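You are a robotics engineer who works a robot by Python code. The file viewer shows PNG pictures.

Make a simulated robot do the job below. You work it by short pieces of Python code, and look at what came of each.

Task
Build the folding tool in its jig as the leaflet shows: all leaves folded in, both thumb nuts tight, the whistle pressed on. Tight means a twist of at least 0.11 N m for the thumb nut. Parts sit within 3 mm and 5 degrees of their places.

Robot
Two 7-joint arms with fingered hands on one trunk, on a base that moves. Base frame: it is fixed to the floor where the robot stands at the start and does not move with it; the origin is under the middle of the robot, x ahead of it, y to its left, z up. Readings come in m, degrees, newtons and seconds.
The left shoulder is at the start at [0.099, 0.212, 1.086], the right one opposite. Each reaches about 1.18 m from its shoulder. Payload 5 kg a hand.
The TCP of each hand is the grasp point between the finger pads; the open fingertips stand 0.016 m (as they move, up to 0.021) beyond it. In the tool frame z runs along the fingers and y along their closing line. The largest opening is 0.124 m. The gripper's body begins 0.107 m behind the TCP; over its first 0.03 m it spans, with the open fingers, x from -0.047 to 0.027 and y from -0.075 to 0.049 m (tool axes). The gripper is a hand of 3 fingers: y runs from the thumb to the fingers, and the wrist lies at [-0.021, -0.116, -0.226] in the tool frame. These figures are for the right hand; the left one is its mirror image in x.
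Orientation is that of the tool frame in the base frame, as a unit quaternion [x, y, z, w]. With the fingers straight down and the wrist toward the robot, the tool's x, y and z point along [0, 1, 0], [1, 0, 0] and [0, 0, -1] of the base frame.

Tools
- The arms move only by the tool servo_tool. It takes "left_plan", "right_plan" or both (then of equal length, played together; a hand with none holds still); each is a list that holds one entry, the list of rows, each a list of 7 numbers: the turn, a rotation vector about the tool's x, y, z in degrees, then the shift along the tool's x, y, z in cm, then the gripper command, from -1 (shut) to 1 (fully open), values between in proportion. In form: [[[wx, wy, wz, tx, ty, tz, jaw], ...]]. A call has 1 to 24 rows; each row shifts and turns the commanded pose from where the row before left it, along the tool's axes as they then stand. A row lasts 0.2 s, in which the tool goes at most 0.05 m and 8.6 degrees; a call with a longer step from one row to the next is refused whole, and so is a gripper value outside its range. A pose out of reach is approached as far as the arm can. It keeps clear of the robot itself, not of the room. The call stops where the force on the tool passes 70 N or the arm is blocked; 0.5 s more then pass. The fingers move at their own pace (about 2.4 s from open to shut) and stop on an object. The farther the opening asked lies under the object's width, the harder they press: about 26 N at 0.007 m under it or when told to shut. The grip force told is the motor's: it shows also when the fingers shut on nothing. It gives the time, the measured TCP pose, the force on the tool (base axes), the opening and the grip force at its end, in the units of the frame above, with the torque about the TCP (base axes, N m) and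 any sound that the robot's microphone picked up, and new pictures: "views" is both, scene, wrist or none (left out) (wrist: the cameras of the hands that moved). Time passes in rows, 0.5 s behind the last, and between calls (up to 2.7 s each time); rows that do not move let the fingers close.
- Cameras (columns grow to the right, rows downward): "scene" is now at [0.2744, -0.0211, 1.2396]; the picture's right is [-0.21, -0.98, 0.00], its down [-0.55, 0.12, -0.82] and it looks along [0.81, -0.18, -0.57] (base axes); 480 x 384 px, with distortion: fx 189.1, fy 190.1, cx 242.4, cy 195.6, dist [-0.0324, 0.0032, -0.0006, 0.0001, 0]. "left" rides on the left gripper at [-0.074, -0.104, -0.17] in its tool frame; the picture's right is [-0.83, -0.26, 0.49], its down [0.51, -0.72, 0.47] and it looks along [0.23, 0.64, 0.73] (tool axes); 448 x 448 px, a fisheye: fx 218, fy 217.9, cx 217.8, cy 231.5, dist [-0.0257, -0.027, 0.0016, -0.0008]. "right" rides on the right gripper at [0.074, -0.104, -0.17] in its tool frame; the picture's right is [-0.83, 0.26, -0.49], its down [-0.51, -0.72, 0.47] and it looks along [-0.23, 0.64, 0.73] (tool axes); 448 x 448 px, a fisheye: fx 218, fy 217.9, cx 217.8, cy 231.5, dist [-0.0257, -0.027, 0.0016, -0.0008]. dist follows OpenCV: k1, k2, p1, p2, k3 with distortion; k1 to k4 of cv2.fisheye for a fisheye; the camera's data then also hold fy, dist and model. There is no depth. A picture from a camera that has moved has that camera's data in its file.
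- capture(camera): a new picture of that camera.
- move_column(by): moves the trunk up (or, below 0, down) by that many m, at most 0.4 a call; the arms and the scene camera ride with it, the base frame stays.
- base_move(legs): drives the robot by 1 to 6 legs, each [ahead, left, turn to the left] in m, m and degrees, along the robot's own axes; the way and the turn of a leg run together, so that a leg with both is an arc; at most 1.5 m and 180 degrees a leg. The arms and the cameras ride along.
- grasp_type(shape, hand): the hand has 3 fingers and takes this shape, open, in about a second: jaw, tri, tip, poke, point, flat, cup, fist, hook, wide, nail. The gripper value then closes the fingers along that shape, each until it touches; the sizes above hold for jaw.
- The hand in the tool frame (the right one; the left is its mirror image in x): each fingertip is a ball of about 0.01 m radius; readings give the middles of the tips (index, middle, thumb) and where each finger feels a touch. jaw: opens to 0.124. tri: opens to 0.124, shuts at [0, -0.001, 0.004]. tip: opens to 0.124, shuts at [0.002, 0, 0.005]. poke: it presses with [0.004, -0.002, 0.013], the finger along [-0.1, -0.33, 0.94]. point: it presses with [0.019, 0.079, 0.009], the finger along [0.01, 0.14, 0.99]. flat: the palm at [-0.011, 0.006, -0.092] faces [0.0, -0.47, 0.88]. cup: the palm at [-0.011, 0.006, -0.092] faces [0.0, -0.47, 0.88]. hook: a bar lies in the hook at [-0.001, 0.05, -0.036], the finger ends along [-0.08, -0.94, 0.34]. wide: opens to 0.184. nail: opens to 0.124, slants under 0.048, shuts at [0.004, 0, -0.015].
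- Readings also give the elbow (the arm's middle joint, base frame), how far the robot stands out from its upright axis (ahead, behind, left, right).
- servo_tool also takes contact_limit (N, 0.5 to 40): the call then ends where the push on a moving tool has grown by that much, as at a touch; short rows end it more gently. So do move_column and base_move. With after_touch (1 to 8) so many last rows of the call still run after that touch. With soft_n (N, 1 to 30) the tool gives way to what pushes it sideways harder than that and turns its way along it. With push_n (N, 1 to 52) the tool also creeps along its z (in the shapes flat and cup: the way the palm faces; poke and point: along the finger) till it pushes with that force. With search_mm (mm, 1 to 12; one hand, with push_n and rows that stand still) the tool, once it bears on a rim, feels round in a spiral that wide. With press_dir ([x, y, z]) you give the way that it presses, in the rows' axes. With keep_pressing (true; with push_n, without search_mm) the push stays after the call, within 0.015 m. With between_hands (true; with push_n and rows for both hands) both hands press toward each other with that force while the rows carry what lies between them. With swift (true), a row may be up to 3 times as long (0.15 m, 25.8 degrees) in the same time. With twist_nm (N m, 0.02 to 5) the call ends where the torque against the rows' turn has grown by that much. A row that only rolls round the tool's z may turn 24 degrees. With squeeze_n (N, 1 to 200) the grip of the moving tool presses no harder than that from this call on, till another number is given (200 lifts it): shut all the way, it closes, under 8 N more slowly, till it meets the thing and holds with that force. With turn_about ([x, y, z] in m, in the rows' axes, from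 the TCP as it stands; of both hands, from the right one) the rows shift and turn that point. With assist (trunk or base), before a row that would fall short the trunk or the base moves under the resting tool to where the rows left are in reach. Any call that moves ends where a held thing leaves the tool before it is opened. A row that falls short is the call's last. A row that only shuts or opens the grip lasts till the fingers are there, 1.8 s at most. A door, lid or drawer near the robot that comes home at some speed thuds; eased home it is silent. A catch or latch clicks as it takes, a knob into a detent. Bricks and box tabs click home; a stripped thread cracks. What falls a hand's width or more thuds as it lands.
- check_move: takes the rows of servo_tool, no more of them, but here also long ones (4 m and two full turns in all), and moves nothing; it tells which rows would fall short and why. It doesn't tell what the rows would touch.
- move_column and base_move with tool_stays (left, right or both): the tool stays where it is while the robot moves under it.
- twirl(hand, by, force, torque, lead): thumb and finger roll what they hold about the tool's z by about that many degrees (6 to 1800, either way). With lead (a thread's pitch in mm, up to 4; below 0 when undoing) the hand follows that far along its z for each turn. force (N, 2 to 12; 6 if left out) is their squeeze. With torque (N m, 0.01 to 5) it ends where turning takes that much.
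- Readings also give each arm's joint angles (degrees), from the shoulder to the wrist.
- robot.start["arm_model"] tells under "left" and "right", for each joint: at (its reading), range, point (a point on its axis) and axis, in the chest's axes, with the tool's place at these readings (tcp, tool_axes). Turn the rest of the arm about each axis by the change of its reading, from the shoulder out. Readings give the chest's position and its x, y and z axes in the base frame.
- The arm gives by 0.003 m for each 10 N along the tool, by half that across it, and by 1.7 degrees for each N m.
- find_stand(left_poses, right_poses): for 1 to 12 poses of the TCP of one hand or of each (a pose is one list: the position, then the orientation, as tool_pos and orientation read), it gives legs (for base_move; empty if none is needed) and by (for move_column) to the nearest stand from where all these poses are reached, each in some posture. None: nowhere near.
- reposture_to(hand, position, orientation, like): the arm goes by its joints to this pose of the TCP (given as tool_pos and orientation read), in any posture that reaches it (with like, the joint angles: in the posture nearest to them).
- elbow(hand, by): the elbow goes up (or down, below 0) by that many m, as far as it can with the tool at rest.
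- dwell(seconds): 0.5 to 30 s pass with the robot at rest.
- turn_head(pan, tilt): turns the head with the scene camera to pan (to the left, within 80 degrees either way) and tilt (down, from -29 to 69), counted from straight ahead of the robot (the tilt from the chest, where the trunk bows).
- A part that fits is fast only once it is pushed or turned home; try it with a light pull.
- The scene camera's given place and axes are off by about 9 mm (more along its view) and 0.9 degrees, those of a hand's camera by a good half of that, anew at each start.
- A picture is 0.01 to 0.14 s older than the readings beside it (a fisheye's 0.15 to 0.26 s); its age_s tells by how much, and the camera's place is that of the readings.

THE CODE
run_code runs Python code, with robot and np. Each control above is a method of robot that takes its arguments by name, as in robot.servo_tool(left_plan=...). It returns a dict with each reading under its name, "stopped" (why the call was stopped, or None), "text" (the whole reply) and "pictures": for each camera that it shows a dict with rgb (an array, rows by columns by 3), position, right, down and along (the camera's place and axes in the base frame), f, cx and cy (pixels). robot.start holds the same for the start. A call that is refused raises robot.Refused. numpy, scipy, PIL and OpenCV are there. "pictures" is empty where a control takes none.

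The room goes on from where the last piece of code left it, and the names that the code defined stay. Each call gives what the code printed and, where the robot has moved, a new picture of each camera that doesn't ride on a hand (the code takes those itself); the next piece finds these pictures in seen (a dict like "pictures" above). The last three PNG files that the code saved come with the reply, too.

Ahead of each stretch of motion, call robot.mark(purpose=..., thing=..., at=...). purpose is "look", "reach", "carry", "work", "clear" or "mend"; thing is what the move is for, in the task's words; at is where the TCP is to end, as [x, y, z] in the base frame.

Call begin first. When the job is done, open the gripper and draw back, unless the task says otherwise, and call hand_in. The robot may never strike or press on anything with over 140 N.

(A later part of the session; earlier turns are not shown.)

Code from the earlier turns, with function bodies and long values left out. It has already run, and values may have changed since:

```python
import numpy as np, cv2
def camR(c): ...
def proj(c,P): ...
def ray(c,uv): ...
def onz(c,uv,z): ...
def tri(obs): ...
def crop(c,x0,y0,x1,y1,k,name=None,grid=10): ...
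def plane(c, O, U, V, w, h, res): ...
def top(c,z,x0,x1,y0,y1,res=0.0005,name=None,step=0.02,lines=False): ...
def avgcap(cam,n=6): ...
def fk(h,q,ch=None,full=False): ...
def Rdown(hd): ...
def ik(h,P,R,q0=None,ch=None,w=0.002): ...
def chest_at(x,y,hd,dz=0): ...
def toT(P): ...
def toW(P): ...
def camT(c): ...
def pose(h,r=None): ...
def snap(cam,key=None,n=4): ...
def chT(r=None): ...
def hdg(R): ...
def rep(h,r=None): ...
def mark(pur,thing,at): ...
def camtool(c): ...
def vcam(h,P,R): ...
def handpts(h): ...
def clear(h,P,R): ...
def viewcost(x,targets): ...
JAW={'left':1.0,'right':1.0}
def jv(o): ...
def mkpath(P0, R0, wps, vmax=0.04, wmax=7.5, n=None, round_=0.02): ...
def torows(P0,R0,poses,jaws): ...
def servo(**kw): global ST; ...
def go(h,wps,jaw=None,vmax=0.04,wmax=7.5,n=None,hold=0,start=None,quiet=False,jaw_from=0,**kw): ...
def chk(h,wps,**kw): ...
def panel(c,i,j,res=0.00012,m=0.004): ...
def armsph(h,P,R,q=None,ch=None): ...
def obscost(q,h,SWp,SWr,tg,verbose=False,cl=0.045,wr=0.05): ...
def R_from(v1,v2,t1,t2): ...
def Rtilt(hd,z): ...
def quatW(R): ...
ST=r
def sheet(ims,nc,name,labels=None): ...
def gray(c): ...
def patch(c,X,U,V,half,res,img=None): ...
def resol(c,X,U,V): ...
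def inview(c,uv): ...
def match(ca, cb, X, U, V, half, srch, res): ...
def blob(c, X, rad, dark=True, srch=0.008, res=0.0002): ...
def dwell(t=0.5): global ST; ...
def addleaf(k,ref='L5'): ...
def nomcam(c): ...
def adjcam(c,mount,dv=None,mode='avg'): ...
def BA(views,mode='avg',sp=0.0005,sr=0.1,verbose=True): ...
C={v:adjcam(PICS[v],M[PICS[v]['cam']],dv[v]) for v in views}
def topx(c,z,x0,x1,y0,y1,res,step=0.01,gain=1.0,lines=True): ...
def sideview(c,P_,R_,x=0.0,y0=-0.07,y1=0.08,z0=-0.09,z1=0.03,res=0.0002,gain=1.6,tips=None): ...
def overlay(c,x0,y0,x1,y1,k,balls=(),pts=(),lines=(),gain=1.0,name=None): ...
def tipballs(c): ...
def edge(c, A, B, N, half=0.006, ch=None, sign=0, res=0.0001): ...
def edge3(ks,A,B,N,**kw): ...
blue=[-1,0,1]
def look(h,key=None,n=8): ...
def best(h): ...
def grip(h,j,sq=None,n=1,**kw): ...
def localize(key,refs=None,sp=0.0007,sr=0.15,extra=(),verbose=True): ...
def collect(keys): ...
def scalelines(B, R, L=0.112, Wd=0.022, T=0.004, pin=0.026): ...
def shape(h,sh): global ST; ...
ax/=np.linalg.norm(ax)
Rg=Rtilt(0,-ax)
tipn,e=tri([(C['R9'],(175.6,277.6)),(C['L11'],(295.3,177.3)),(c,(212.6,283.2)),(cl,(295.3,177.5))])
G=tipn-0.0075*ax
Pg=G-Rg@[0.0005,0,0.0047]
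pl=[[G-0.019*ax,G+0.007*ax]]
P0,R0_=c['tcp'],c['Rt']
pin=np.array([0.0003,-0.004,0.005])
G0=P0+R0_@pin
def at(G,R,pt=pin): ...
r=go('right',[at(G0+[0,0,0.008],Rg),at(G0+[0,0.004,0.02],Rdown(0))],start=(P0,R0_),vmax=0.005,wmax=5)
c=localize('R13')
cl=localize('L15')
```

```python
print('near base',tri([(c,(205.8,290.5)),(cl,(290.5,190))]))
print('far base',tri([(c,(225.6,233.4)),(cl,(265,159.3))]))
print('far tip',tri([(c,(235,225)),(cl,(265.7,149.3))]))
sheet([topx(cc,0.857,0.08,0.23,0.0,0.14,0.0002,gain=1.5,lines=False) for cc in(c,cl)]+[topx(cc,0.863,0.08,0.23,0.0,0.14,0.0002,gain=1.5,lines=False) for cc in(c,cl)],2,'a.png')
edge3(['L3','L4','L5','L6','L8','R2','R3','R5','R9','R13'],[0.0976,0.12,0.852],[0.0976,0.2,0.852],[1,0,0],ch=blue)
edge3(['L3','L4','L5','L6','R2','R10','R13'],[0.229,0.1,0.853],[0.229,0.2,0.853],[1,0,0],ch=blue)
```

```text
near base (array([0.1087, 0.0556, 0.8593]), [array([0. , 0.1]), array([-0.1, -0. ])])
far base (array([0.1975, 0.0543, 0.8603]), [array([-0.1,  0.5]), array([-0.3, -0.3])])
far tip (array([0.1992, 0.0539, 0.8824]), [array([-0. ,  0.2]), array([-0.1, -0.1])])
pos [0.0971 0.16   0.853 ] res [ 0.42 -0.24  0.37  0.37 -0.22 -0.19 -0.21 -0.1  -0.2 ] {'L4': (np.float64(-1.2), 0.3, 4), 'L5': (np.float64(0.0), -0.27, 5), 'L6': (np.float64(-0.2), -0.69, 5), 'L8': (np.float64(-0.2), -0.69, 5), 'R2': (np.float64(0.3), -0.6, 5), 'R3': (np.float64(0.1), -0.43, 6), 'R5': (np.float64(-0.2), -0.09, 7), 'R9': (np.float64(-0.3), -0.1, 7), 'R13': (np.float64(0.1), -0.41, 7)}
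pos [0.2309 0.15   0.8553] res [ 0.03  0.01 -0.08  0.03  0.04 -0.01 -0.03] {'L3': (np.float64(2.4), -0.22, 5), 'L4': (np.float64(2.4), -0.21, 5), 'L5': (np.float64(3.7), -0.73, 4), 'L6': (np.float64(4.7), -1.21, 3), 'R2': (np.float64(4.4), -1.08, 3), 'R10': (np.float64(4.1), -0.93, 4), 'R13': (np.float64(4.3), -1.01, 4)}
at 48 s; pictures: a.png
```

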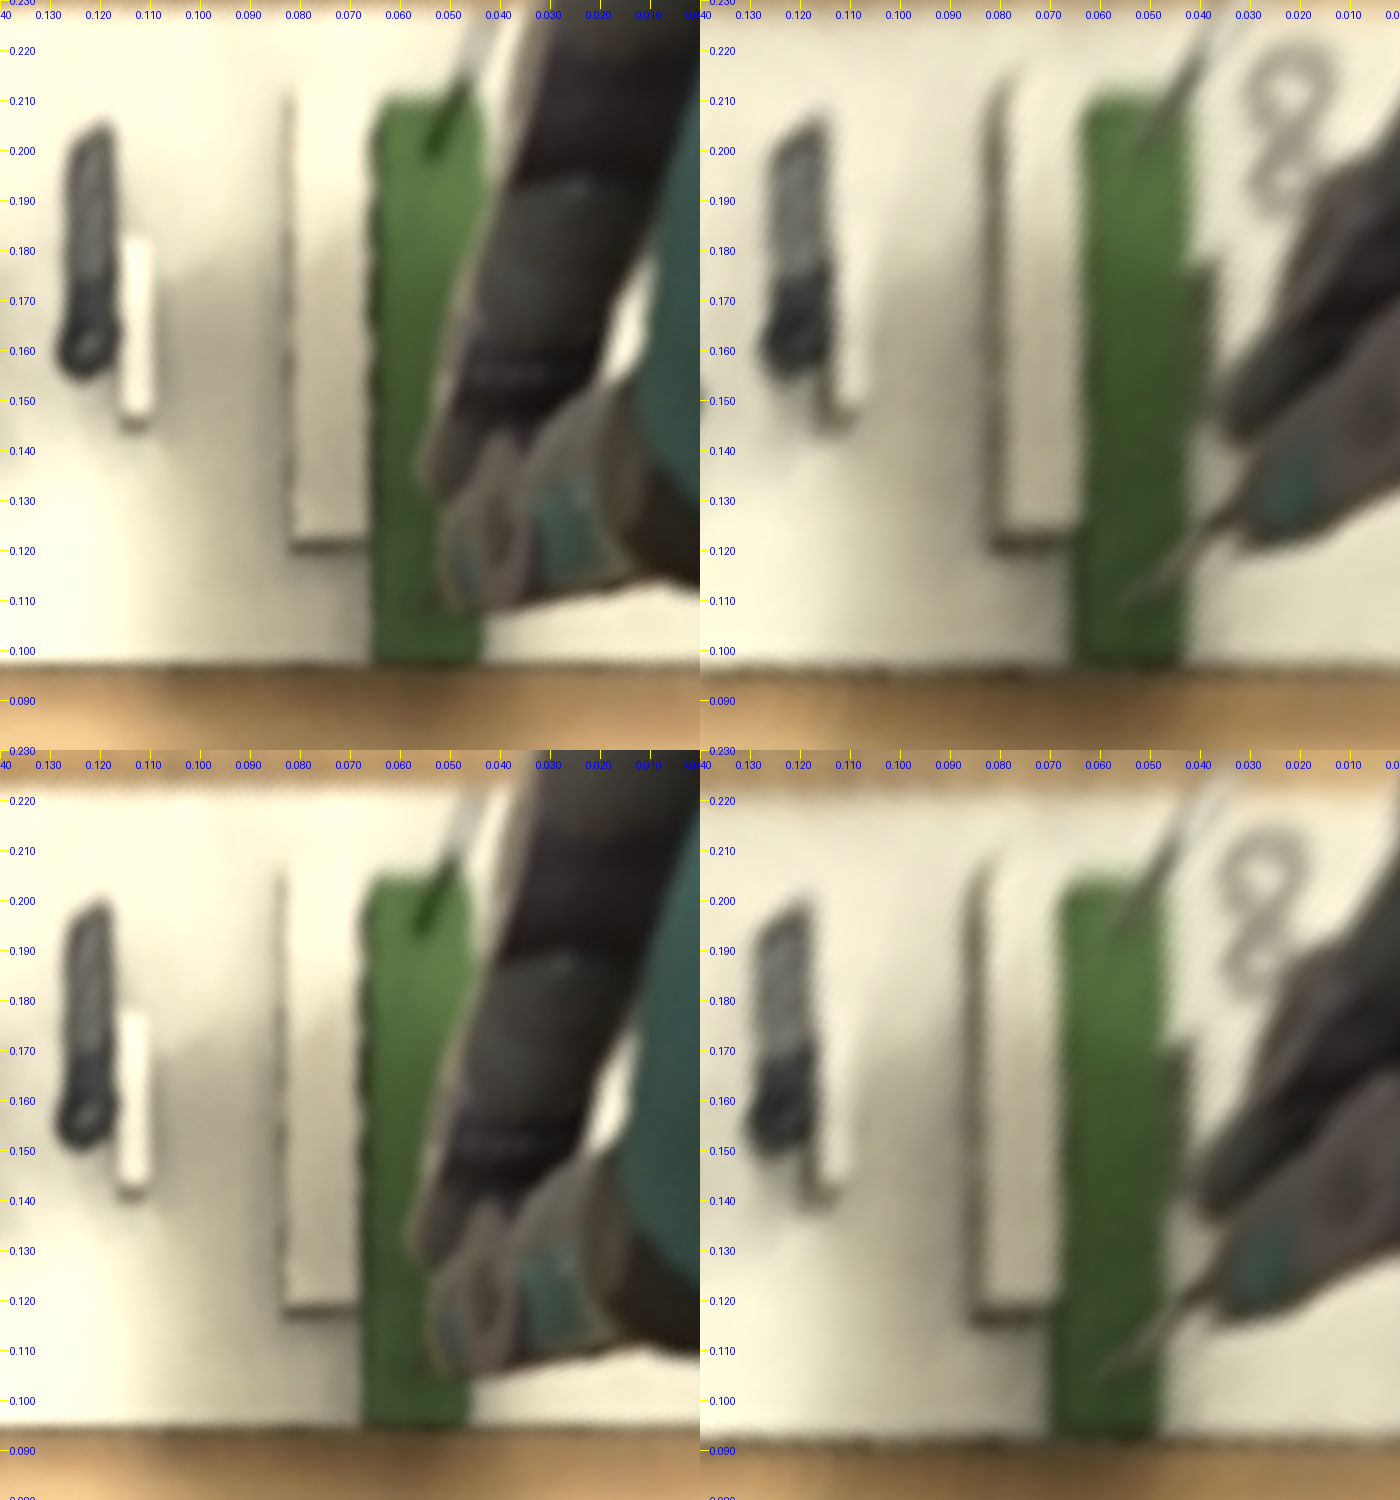

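```python
shape('right','nail')
for o in (0.04,0.02):
    grip('right',jv(o));dwell();print(o,ST['right_opening'],ST['right_fingertips'])
    look('right','Rn%d'%(o*1000));look('left','Ln%d'%(o*1000));localize('Rn%d'%(o*1000));localize('Ln%d'%(o*1000))
ims=[]
for o in (40,20):
    c=C['Rn%d'%o];cl=C['Ln%d'%o]
    ims+=[overlay(c,170,220,280,330,7,tipballs(c),gain=1.8),overlay(cl,245,110,355,220,7,tipballs(c),gain=1.8)]
sheet(ims,2,'a.png')
```

```text
nail 0.114 [[0.0008, 0.0621, 0.0058], [-0.0125, -0.0042, -0.0569], [0.0, -0.0688, 0.0028]]
right t 53.0 P [0.1094 0.0575 0.9051] hd 0.1 z [ 0.001  0.004 -1.   ] F [ 0.   0.  -0.6] M [-0.019 -0.007  0.   ] open 0.0397 g 0.0 q [95.8, 24.6, -75.2, 103.7, 36.0, -88.5, 72.4] stop None
   tips [[0.0042, 0.03, -0.0138], [-0.0125, -0.0042, -0.0569], [0.002, -0.0307, -0.0162]] []
0.04 0.0394 [[0.0042, 0.03, -0.0138], [-0.0118, -0.0042, -0.0569], [0.0034, -0.0309, -0.0171]]
Rn40 leaf pts 75 rms 0.1 {'jsL': [0.1, 0.1], 'nutL': [-0.0, -0.5], 'l1n': [0.0, -0.2], 'l1f': [-0.1, 0.1], 'tsn': [0.0, -0.2]} d [ 0.92  0.04 -0.8 ] [ 0.04 -0.01 -0.02] tcp [0.1098 0.0573 0.9035]
Ln40 leaf pts 92 rms 0.08 {'jsL': [-0.1, -0.1], 'nutL': [-0.1, -0.1], 'l1f': [0.1, -0.0], 'tsn': [0.0, 0.0]} d [-0.18  0.26 -0.68] [-0.02 -0.03  0.01] tcp [-0.0022  0.2324  0.9124]
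right t 55.1 P [0.1094 0.0575 0.9051] hd 0.1 z [ 0.001  0.004 -1.   ] F [ 0.5 -0.4 -0.7] M [0.019 0.007 0.01 ] open 0.0202 g 0.1 q [95.8, 24.5, -75.2, 103.7, 36.0, -88.5, 72.4] stop None
   tips [[0.0044, 0.0193, -0.0152], [-0.0131, -0.0042, -0.0566], [0.0022, -0.0204, -0.0173]] []
0.02 0.0203 [[0.005, 0.0199, -0.0155], [-0.0131, -0.0042, -0.0566], [0.0022, -0.0204, -0.0173]]
Rn20 leaf pts 75 rms 0.1 {'jsL': [0.1, 0.1], 'nutL': [-0.0, -0.5], 'l1n': [0.0, -0.2], 'l1f': [-0.1, 0.1], 'tsn': [0.0, -0.2]} d [ 0.92  0.04 -0.79] [ 0.04 -0.01 -0.02] tcp [0.1098 0.0573 0.9035]
Ln20 leaf pts 92 rms 0.08 {'jsL': [-0.1, -0.1], 'nutL': [-0.1, -0.1], 'l1f': [0.1, -0.0], 'tsn': [0.0, 0.1]} d [-0.17  0.27 -0.67] [-0.02 -0.03  0.01] tcp [-0.0021  0.2324  0.9124]
at 56 s; pictures: scene, a.png
```

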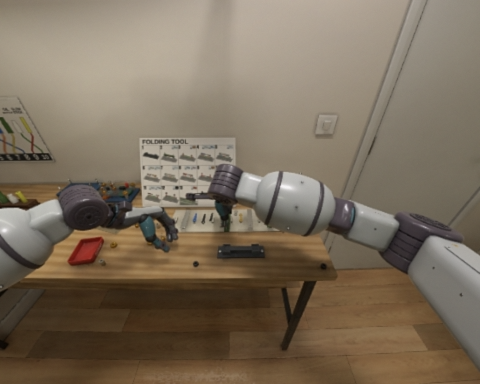

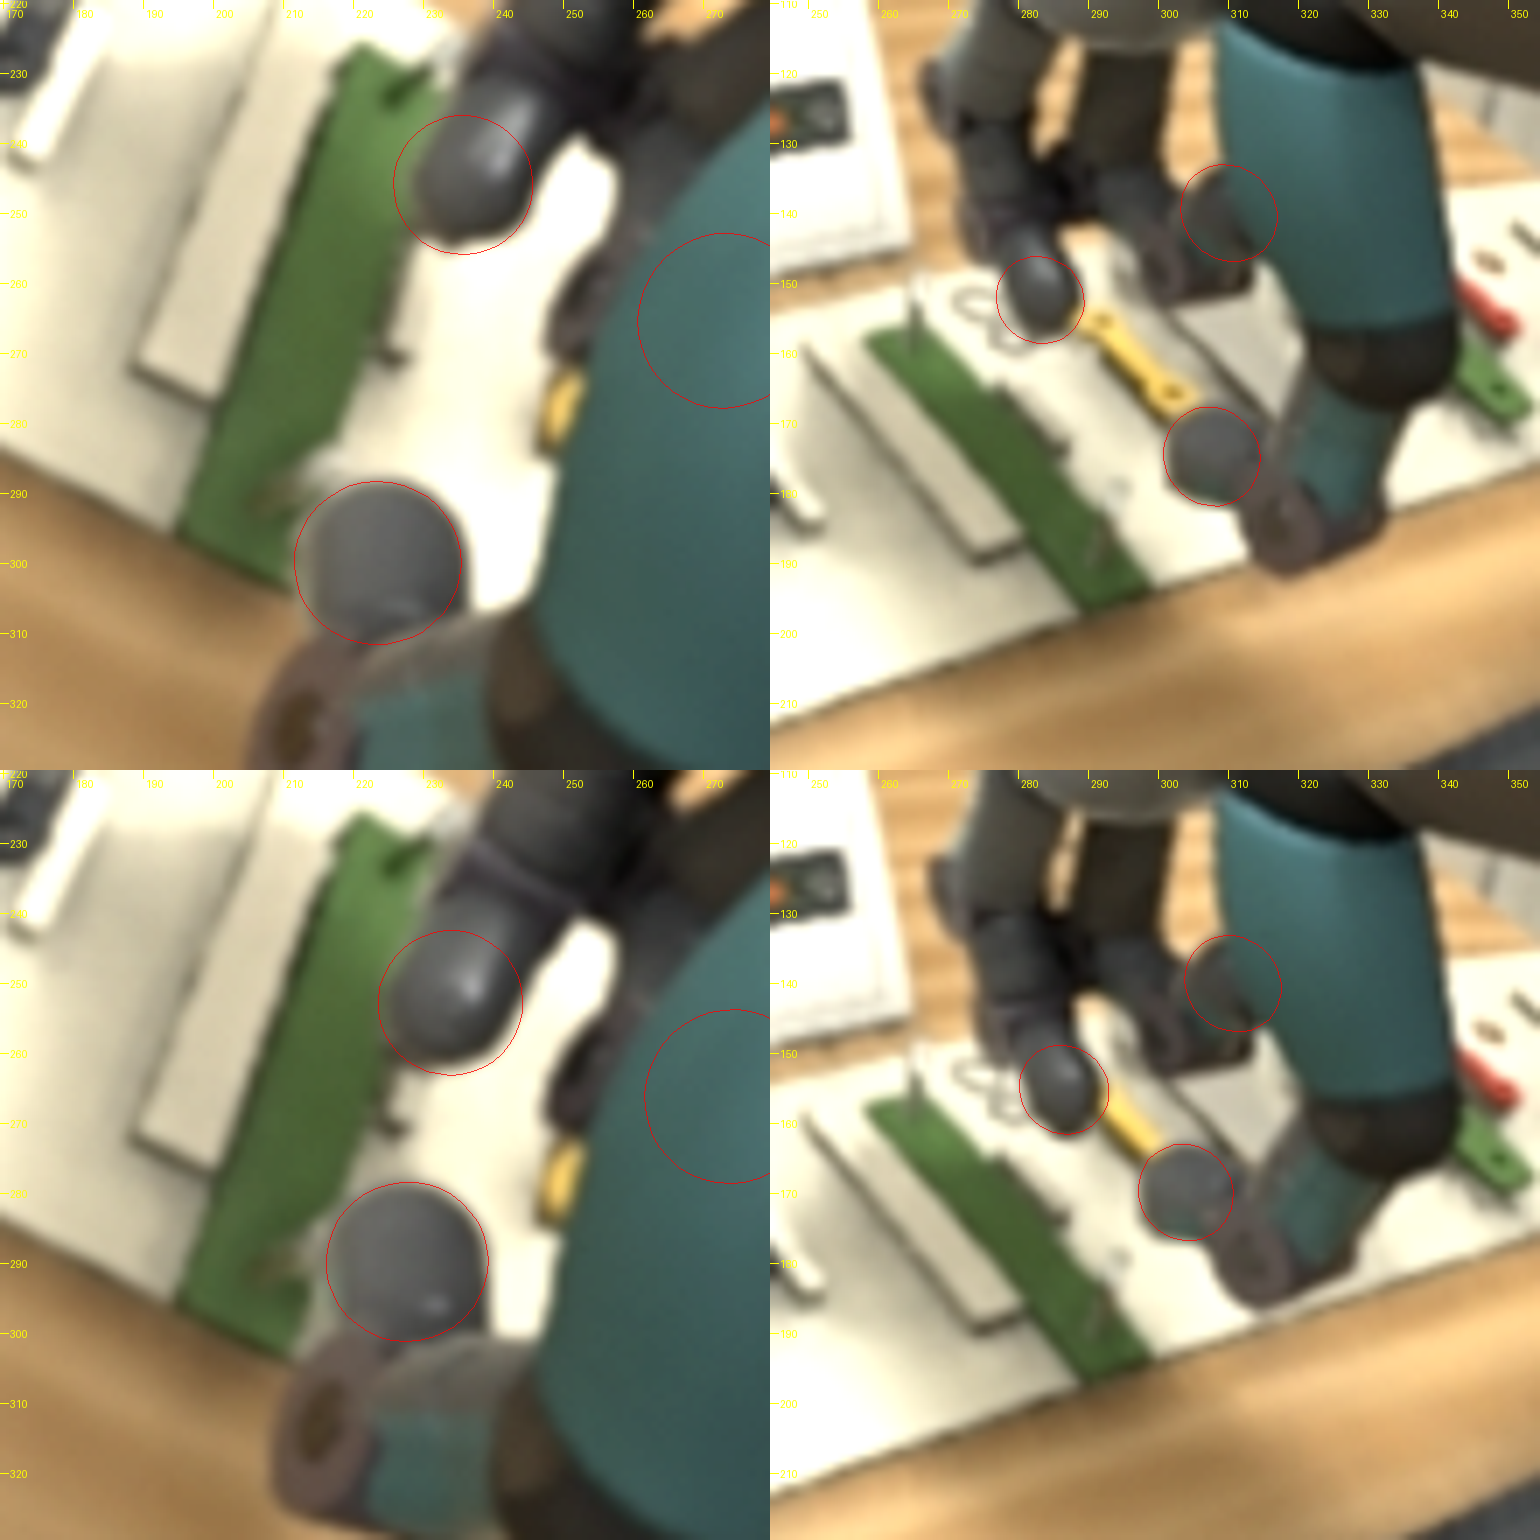

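```python
c=C['Rn20'];cl=C['Ln20']
def intool(c,X): return c['Rt'].T@(np.array(X)-c['tcp'])
for nm,a,b in(('thumbIP',(214.5,312),(314,181)),('thumb',(227.5,290),(304,169.7)),('index',(233.3,251.8),(286.5,154.8))):
    X,e=tri([(c,a),(cl,b)]);print(nm,intool(c,X),e)
ks=['R2','R3','R5','R9','R10','R11','L8','L5']
sheet([topx(C[k],0.874,-0.035,0.04,-0.09,0.09,0.0002,gain=2,lines=False) for k in ks],2,'a.png',ks)
edge3(['L5','L6','L8','R2','R3','R5','R9','R10','R11'],[-0.0035,-0.02,0.870],[-0.0035,0.02,0.870],[1,0,0],half=0.003,sign=1)
edge3(['L5','L6','L8','R2','R3','R5','R9','R10','R11'],[0.0125,-0.02,0.870],[0.0125,0.02,0.870],[1,0,0],half=0.003,sign=-1)
```

```text
thumbIP [ 0.0105 -0.0485 -0.0241] [array([0.5, 2.2]), array([-1.2, -0.6])]
thumb [ 0.0028 -0.0212 -0.0183] [array([-0. , -0.1]), array([0., 0.])]
index [ 0.007   0.0182 -0.0181] [array([-0. ,  0.3]), array([-0.1, -0.1])]
pos [-0.0033  0.      0.8718] res [ 0.19  0.28 -0.04 -0.79  0.12  0.22 -0.2   0.22] {'L6': (np.float64(0.6), -0.33, 14), 'L8': (np.float64(0.5), -0.32, 13), 'R2': (np.float64(0.7), -0.26, 16), 'R3': (np.float64(1.0), -0.01, 8), 'R5': (np.float64(-0.6), 0.37, 6), 'R9': (np.float64(-0.8), 0.43, 6), 'R10': (np.float64(0.3), 0.05, 8), 'R11': (np.float64(-0.1), 0.04, 10)}
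pos [0.0124 0.     0.872 ] res [-0.2   0.1  -0.15 -0.23 -0.19 -0.08  0.26  0.49] {'L6': (np.float64(0.9), -0.39, 4), 'L8': (np.float64(0.6), -0.39, 4), 'R2': (np.float64(0.7), -0.32, 4), 'R3': (np.float64(0.3), -0.08, 7), 'R5': (np.float64(-0.5), 0.3, 24), 'R9': (np.float64(-0.7), 0.34, 25), 'R10': (np.float64(-0.3), -0.02, 10), 'R11': (np.float64(-0.5), -0.04, 12)}
at 56 s; pictures: a.png
```

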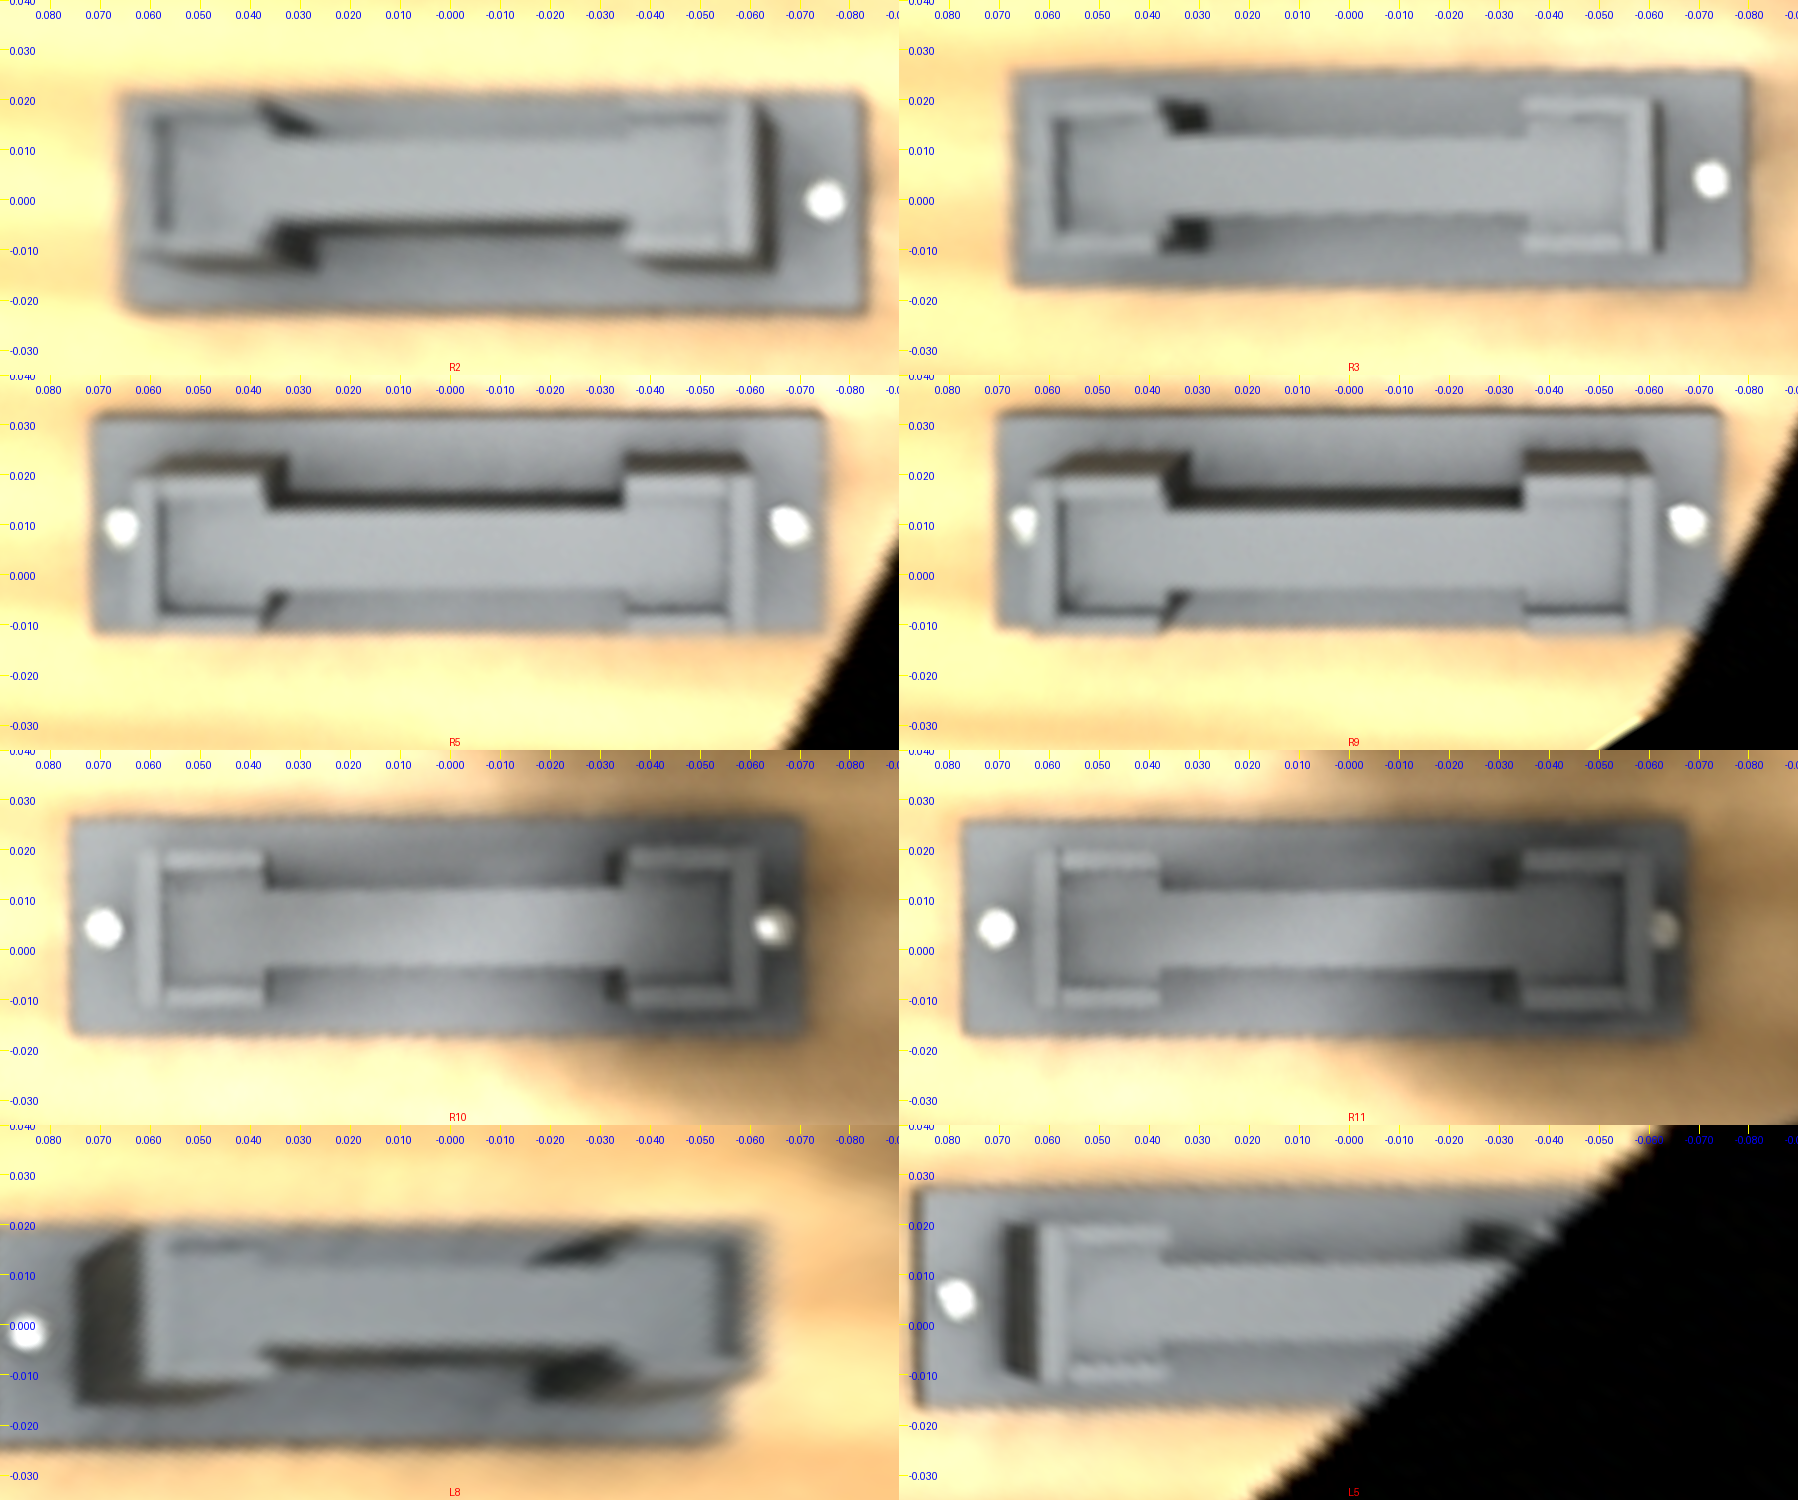

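```python
Rp=Rtilt(0,[-0.14,0,-0.99]);pt=np.array([0.0055,0.003,-0.0165]);G=np.array([0.1087,0.0556,0.879])
mark('mend','green scale with the two pins',at(G+[-0.052,0,0],Rp,pt)[0])
r=go('right',[at(G+[0,0,0.02],Rp,pt),at(G,Rp,pt)],start=(c['tcp'],c['Rt']),vmax=0.01,wmax=4,contact_limit=3)
if not r['stopped']:
    r=go('right',[at(G+[-0.052,0,0],Rp,pt)],start=at(G,Rp,pt),vmax=0.007,contact_limit=4)
dwell();print(ST.get('right_touch'))
look('right','R14');look('left','L16');c=localize('R14');cl=localize('L16')
sheet([overlay(c,170,200,290,330,6,tipballs(c),gain=1.6),overlay(cl,240,130,340,230,8,tipballs(c),gain=1.6)]+[topx(cc,0.859,0.03,0.19,0.0,0.14,0.0002,gain=1.5,lines=False) for cc in(c,cl)],2,'a.png')
```

```text
right t 57.9 P [0.1017 0.0492 0.8647] hd 0.2 z [-0.136 -0.002 -0.991] F [-0.1  0.4 -0.3] M [-0.022  0.002  0.01 ] open 0.0204 g 0.1 q [94.0, 24.2, -75.0, 99.3, 41.8, -87.7, 69.3] stop None
   err mm [-1.7 -0.9  1.6] deg [-0.07 -0.23  0.19] rows 7
right t 60.6 P [0.0509 0.0507 0.8653] hd 0.1 z [-0.136 -0.002 -0.991] F [ 0.6  0.9 -0.3] M [0.015 0.017 0.   ] open 0.0204 g 0.0 q [92.5, 26.1, -75.6, 107.3, 40.7, -91.3, 74.0] stop None
   err mm [-0.5  0.6  2.2] deg [-0.08 -0.22  0.1 ] rows 10
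None
R14 leaf pts 53 rms 0.1 {'jsL': [0.1, -0.2], 'l1n': [0.1, -0.2], 'l1f': [-0.9, 0.4]} d [ 0.59  0.55 -0.01] [0.17 0.02 0.02] tcp [0.051  0.0497 0.8648]
L16 leaf pts 92 rms 0.08 {'jsL': [-0.2, -0.1], 'nutL': [-0.0, -0.0], 'l2n': [0.0, 0.2], 'l1f': [0.1, -0.1]} d [-0.2   0.26 -0.64] [-0.02 -0.02  0.01] tcp [-0.0022  0.2324  0.9124]
at 61 s; pictures: scene, a.png
```

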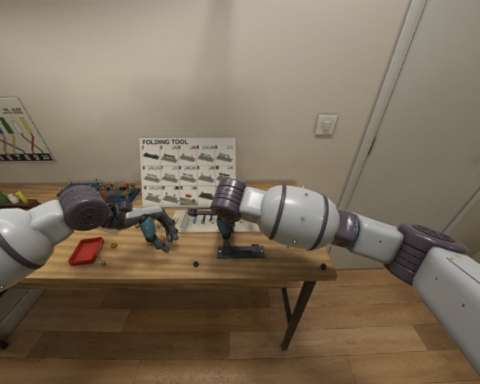

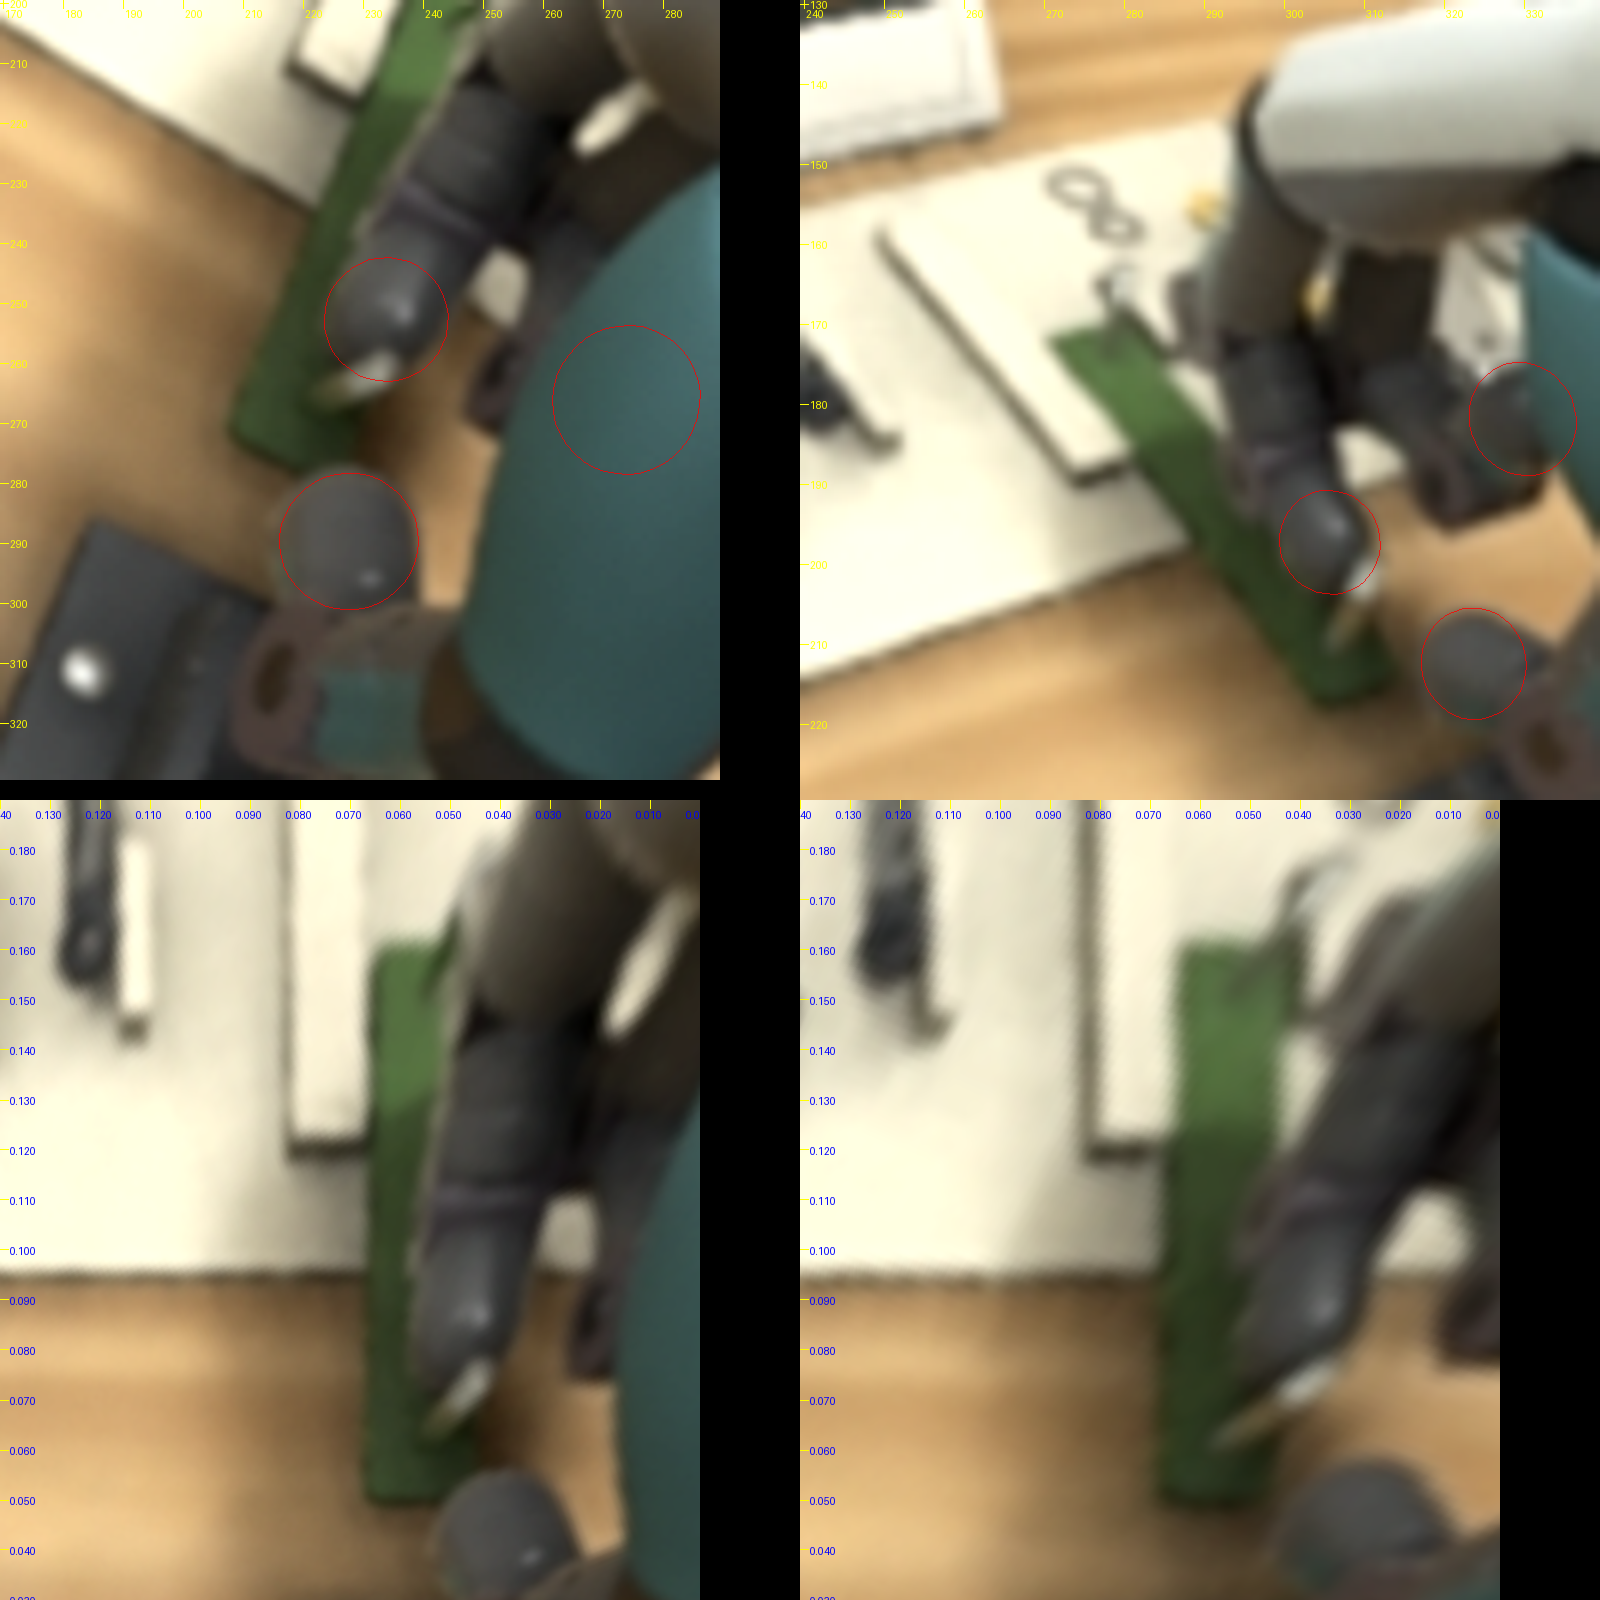

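```python
P0,R0_=c['tcp'],c['Rt'];NP=np.array([0.0035,-0.0005,-0.004])
tgt=at([0.1045,0.0553,0.866],Rdown(89),NP)
mark('reach','green scale with the two pins',tgt[0]-[0,0,0.011])
r=go('right',[(P0+[0.004,0,0.012],R0_),(P0+[0.012,0.002,0.028],Rdown(10)),(np.array([0.104,0.055,0.892]),Rdown(80)),tgt],start=(P0,R0_),jaw=jv(0.03),jaw_from=4,vmax=0.02)
shape('left','nail');grip('left',jv(0.014),n=2);dwell();print(ST['left_opening'],ST['left_fingertips'],ST['right_fingertips'])
look('right','R15');look('left','L17');c=localize('R15');cl=localize('L17')
sheet([overlay(c,160,210,290,340,6,tipballs(c),gain=1.6),overlay(cl,240,130,340,230,8,tipballs(c),gain=1.6),topx(c,0.859,0.03,0.19,0.0,0.14,0.0002,gain=1.5,lines=False),sideview(c,cl['tcp'],cl['Rt'],x=-0.004,tips=cl['tips'][[0,2]],z0=-0.07,z1=0.02)],2,'a.png')
print(cl['Rt'].T@(c['position']-cl['tcp']))
```

```text
right t 64.7 P [0.1093 0.055  0.8608] hd 88.9 z [ 0.    -0.002 -1.   ] F [ 0.7 -0.6 -0.7] M [ 0.017 -0.015 -0.02 ] open 0.0307 g 0.1 q [96.8, 27.2, -75.5, 84.3, 93.6, -62.6, -39.7] stop None
   err mm [ 1.2 -0.8 -1.2] deg [-0.11 -0.02 -0.1 ] rows 16
nail 0.1163 [[-0.0011, 0.0695, 0.0026], [0.0124, -0.0049, -0.0536], [0.0002, -0.0709, 0.0028]]
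left t 68.3 P [-0.0022  0.2325  0.9132] hd -6.6 z [-0.162 -0.419 -0.894] F [ 0.5 -0.2  0.3] M [0.006 0.013 0.05 ] open 0.0151 g 0.0 q [67.8, 67.1, -45.7, 119.6, 70.6, -57.7, 48.7] stop None
   tips [[-0.0051, 0.0175, -0.0147], [0.0131, -0.0043, -0.0569], [-0.0035, -0.019, -0.0163]] []
0.015 [[-0.0056, 0.0174, -0.0149], [0.0131, -0.0043, -0.0569], [-0.0025, -0.0184, -0.0162]] [[0.0036, 0.0248, -0.015], [-0.0131, -0.0042, -0.0566], [0.0026, -0.0263, -0.017]]
R15 leaf pts 16 rms 0.12 {'jsR': [0.0, 0.0], 'nutL': [0.0, -0.2], 'l2n': [0.0, 0.0], 'l2f': [-0.2, 0.1]} d [-0.51  0.57  0.75] [0.05 0.04 0.04] tcp [0.1088 0.0551 0.8618]
L17 leaf pts 92 rms 0.08 {'jsL': [-0.2, -0.1], 'nutL': [-0.1, -0.1], 'l1f': [0.0, -0.0], 'tsn': [0.0, 0.1]} d [-0.15  0.2  -0.71] [-0.01 -0.04  0.02] tcp [-0.0021  0.2323  0.9124]
[-0.3012  0.0467  0.0049]
at 69 s; pictures: scene, a.png
```

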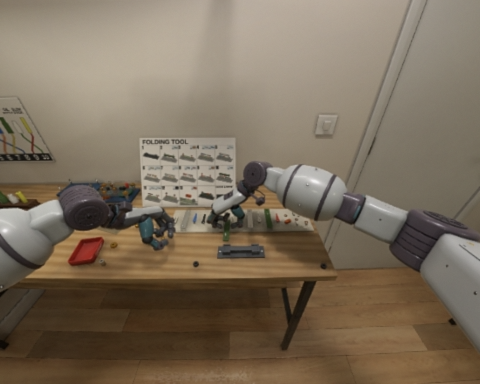

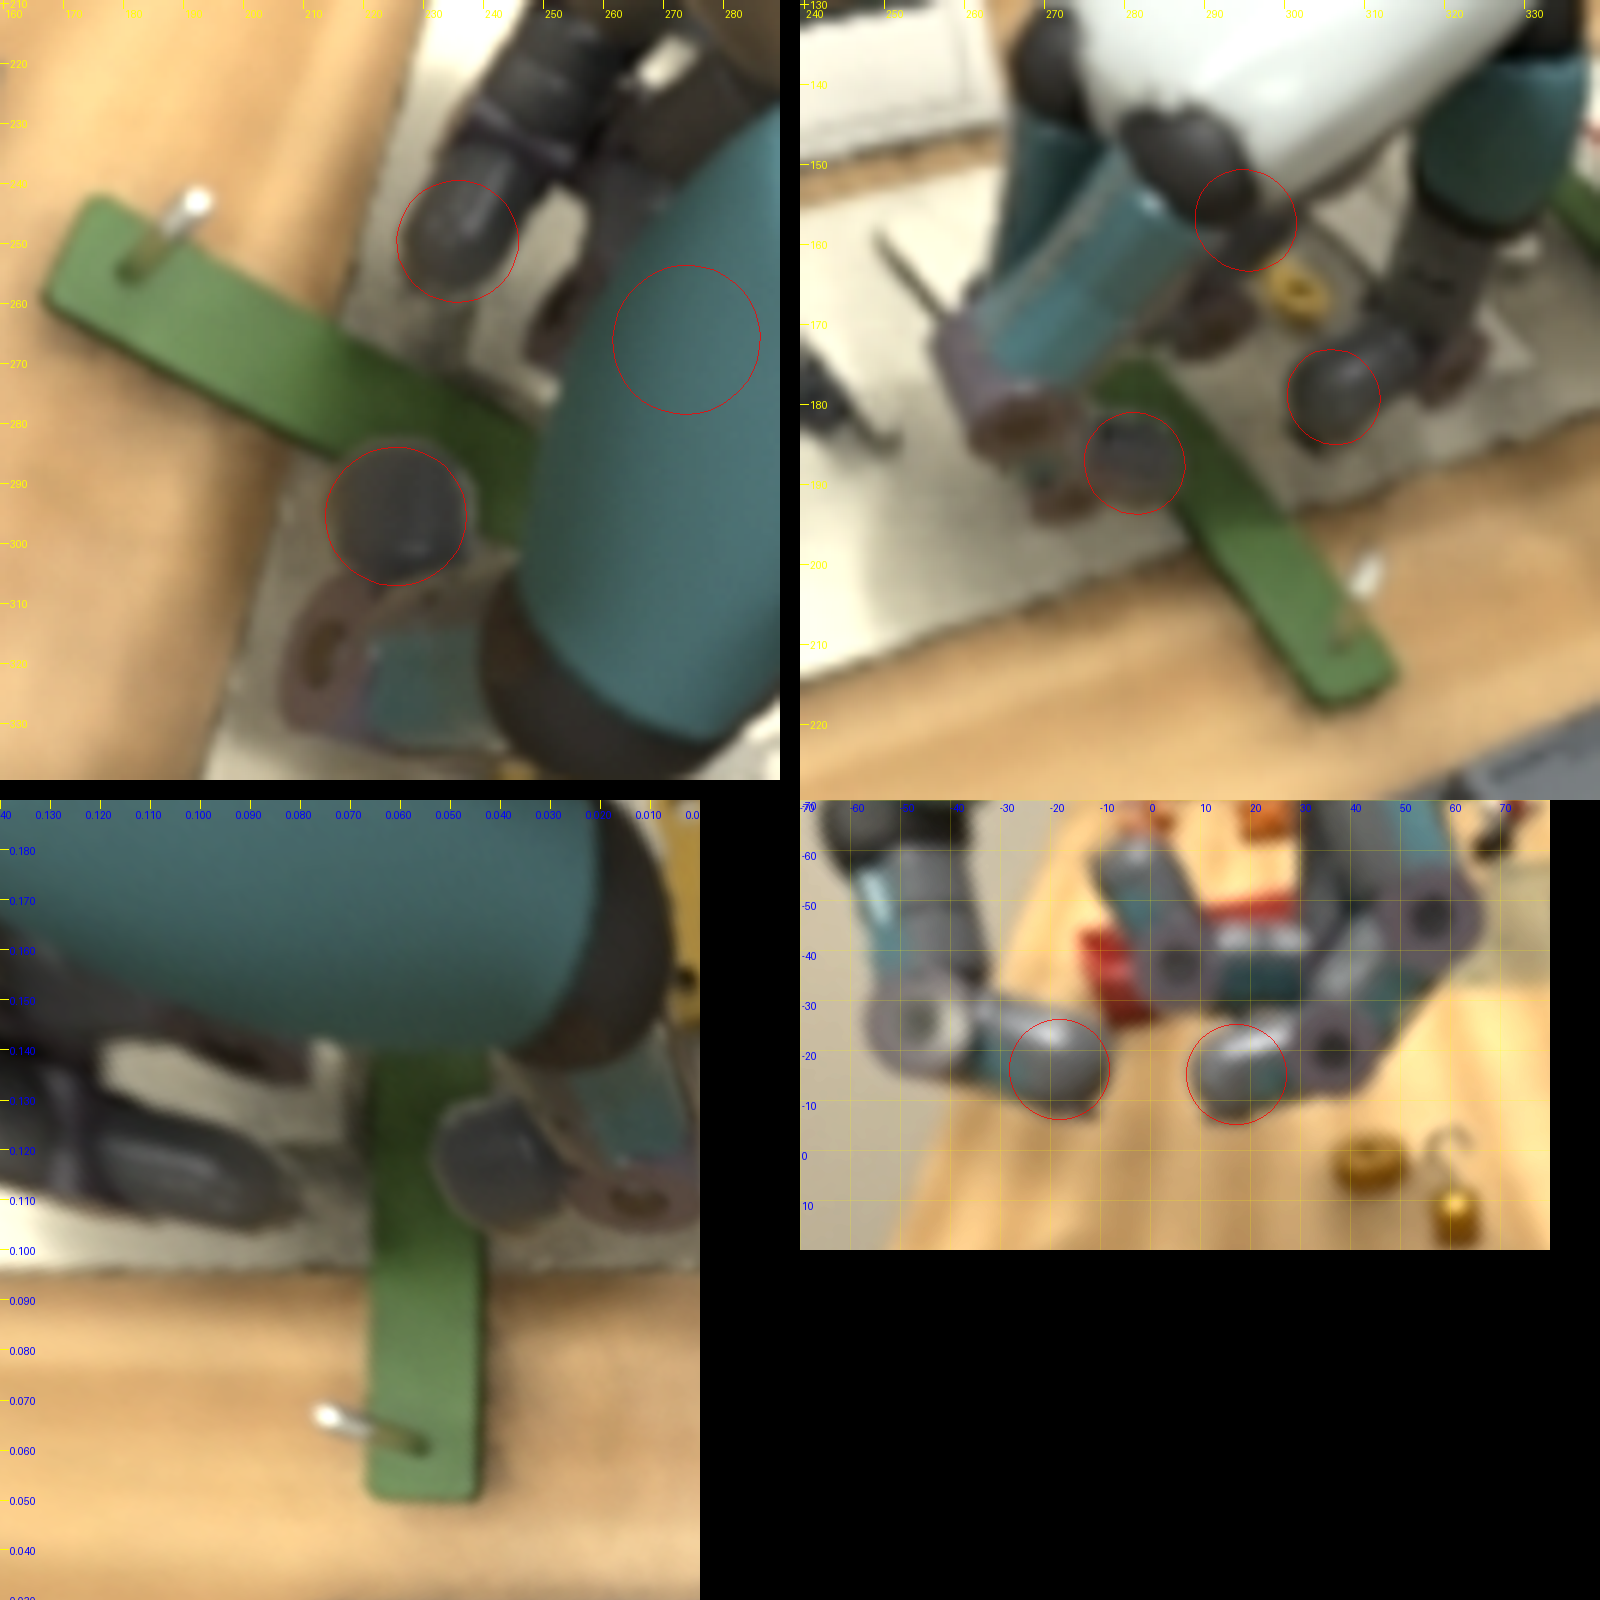

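```python
P0,R0_=c['tcp'],c['Rt']
r=go('right',[(P0+[-0.0005,0,-0.009],Rdown(89))],start=(P0,R0_),vmax=0.005,quiet=True)
j=JAW['right']
r=servo(right_plan=[[[0,0,0,0,0,0,j]]*5],push_n=3);rep('right');print(r['right_fingertips'],r.get('right_touch'),r.get('right_mean force'));print(r['text'].split('\n')[-1])
r=grip('right',-1,5,push_n=3);print(r['text'].split('\n')[-1])
dwell();rep('right');print(ST['right_fingertips'],ST.get('right_touch'),ST.get('right_mean force'))
look('right','R16');look('left','L18');c=localize('R16');cl=localize('L18')
sheet([overlay(c,160,210,290,340,6,tipballs(c),gain=1.6),overlay(cl,240,130,340,230,8,tipballs(c),gain=1.6)],2,'a.png')
```

```text
right t 70.7 P [0.1086 0.056  0.8503] hd 89.2 z [-0.     0.002 -1.   ] F [0.9 0.  3.4] M [ 0.093  0.037 -0.03 ] open 0.0307 g 0.0 q [95.9, 27.0, -75.5, 83.8, 93.4, -62.2, -40.8] stop None
[[0.0042, 0.0246, -0.0153], [-0.0131, -0.0042, -0.0566], [0.0026, -0.0263, -0.017]] [[0.0101, 0.0193, -0.0044], None, None] [0.26, -0.08, 1.24]
head pan, tilt: [-0.1, 36.0]
right t 72.2 P [0.1085 0.0563 0.8497] hd 89.2 z [ 0.  0. -1.] F [0.2 0.4 1.1] M [-0.007  0.019  0.   ] open 0.0149 g 4.5 q [95.9, 27.1, -75.5, 83.9, 93.3, -62.3, -40.7] stop None
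   tips [[0.0049, 0.0159, -0.0158], [-0.0136, -0.0052, -0.0626], [0.0023, -0.0213, -0.0169]] ['right_touch: [[0.0029, 0.0091, -0.0069], -, [-0.0002, -0.0143, -0.0069]]']
head pan, tilt: [-0.1, 36.0]
right t 72.7 P [0.1085 0.0563 0.8497] hd 89.2 z [ 0.  0. -1.] F [0.5 0.4 3. ] M [ 0.034  0.024 -0.03 ] open 0.015 g 5.3 q [95.9, 27.1, -75.5, 83.9, 93.3, -62.3, -40.7] stop None
[[0.0049, 0.0159, -0.0158], [-0.0131, -0.0037, -0.0675], [0.0036, -0.021, -0.0159]] [[0.0025, 0.009, -0.0064], None, [-0.0011, -0.0143, -0.0065]] [0.02, -0.22, 2.16]
R16 leaf pts 19 rms 0.12 {'jsR': [0.0, -0.0], 'nutL': [0.1, -0.1], 'l2n': [0.1, 0.0], 'l2f': [-0.3, 0.2]} d [-0.23 -0.29 -0.32] [0.04 0.03 0.01] tcp [0.1074 0.0549 0.8495]
L18 leaf pts 92 rms 0.09 {'jsL': [-0.3, -0.1], 'nutL': [0.0, -0.2], 'l2n': [0.3, 0.1], 'l1f': [0.0, -0.1], 'tsn': [-0.1, 0.2]} d [-0.14  0.01 -0.55] [0.03 0.01 0.02] tcp [-0.0024  0.2321  0.9126]
at 73 s; pictures: scene, a.png
```

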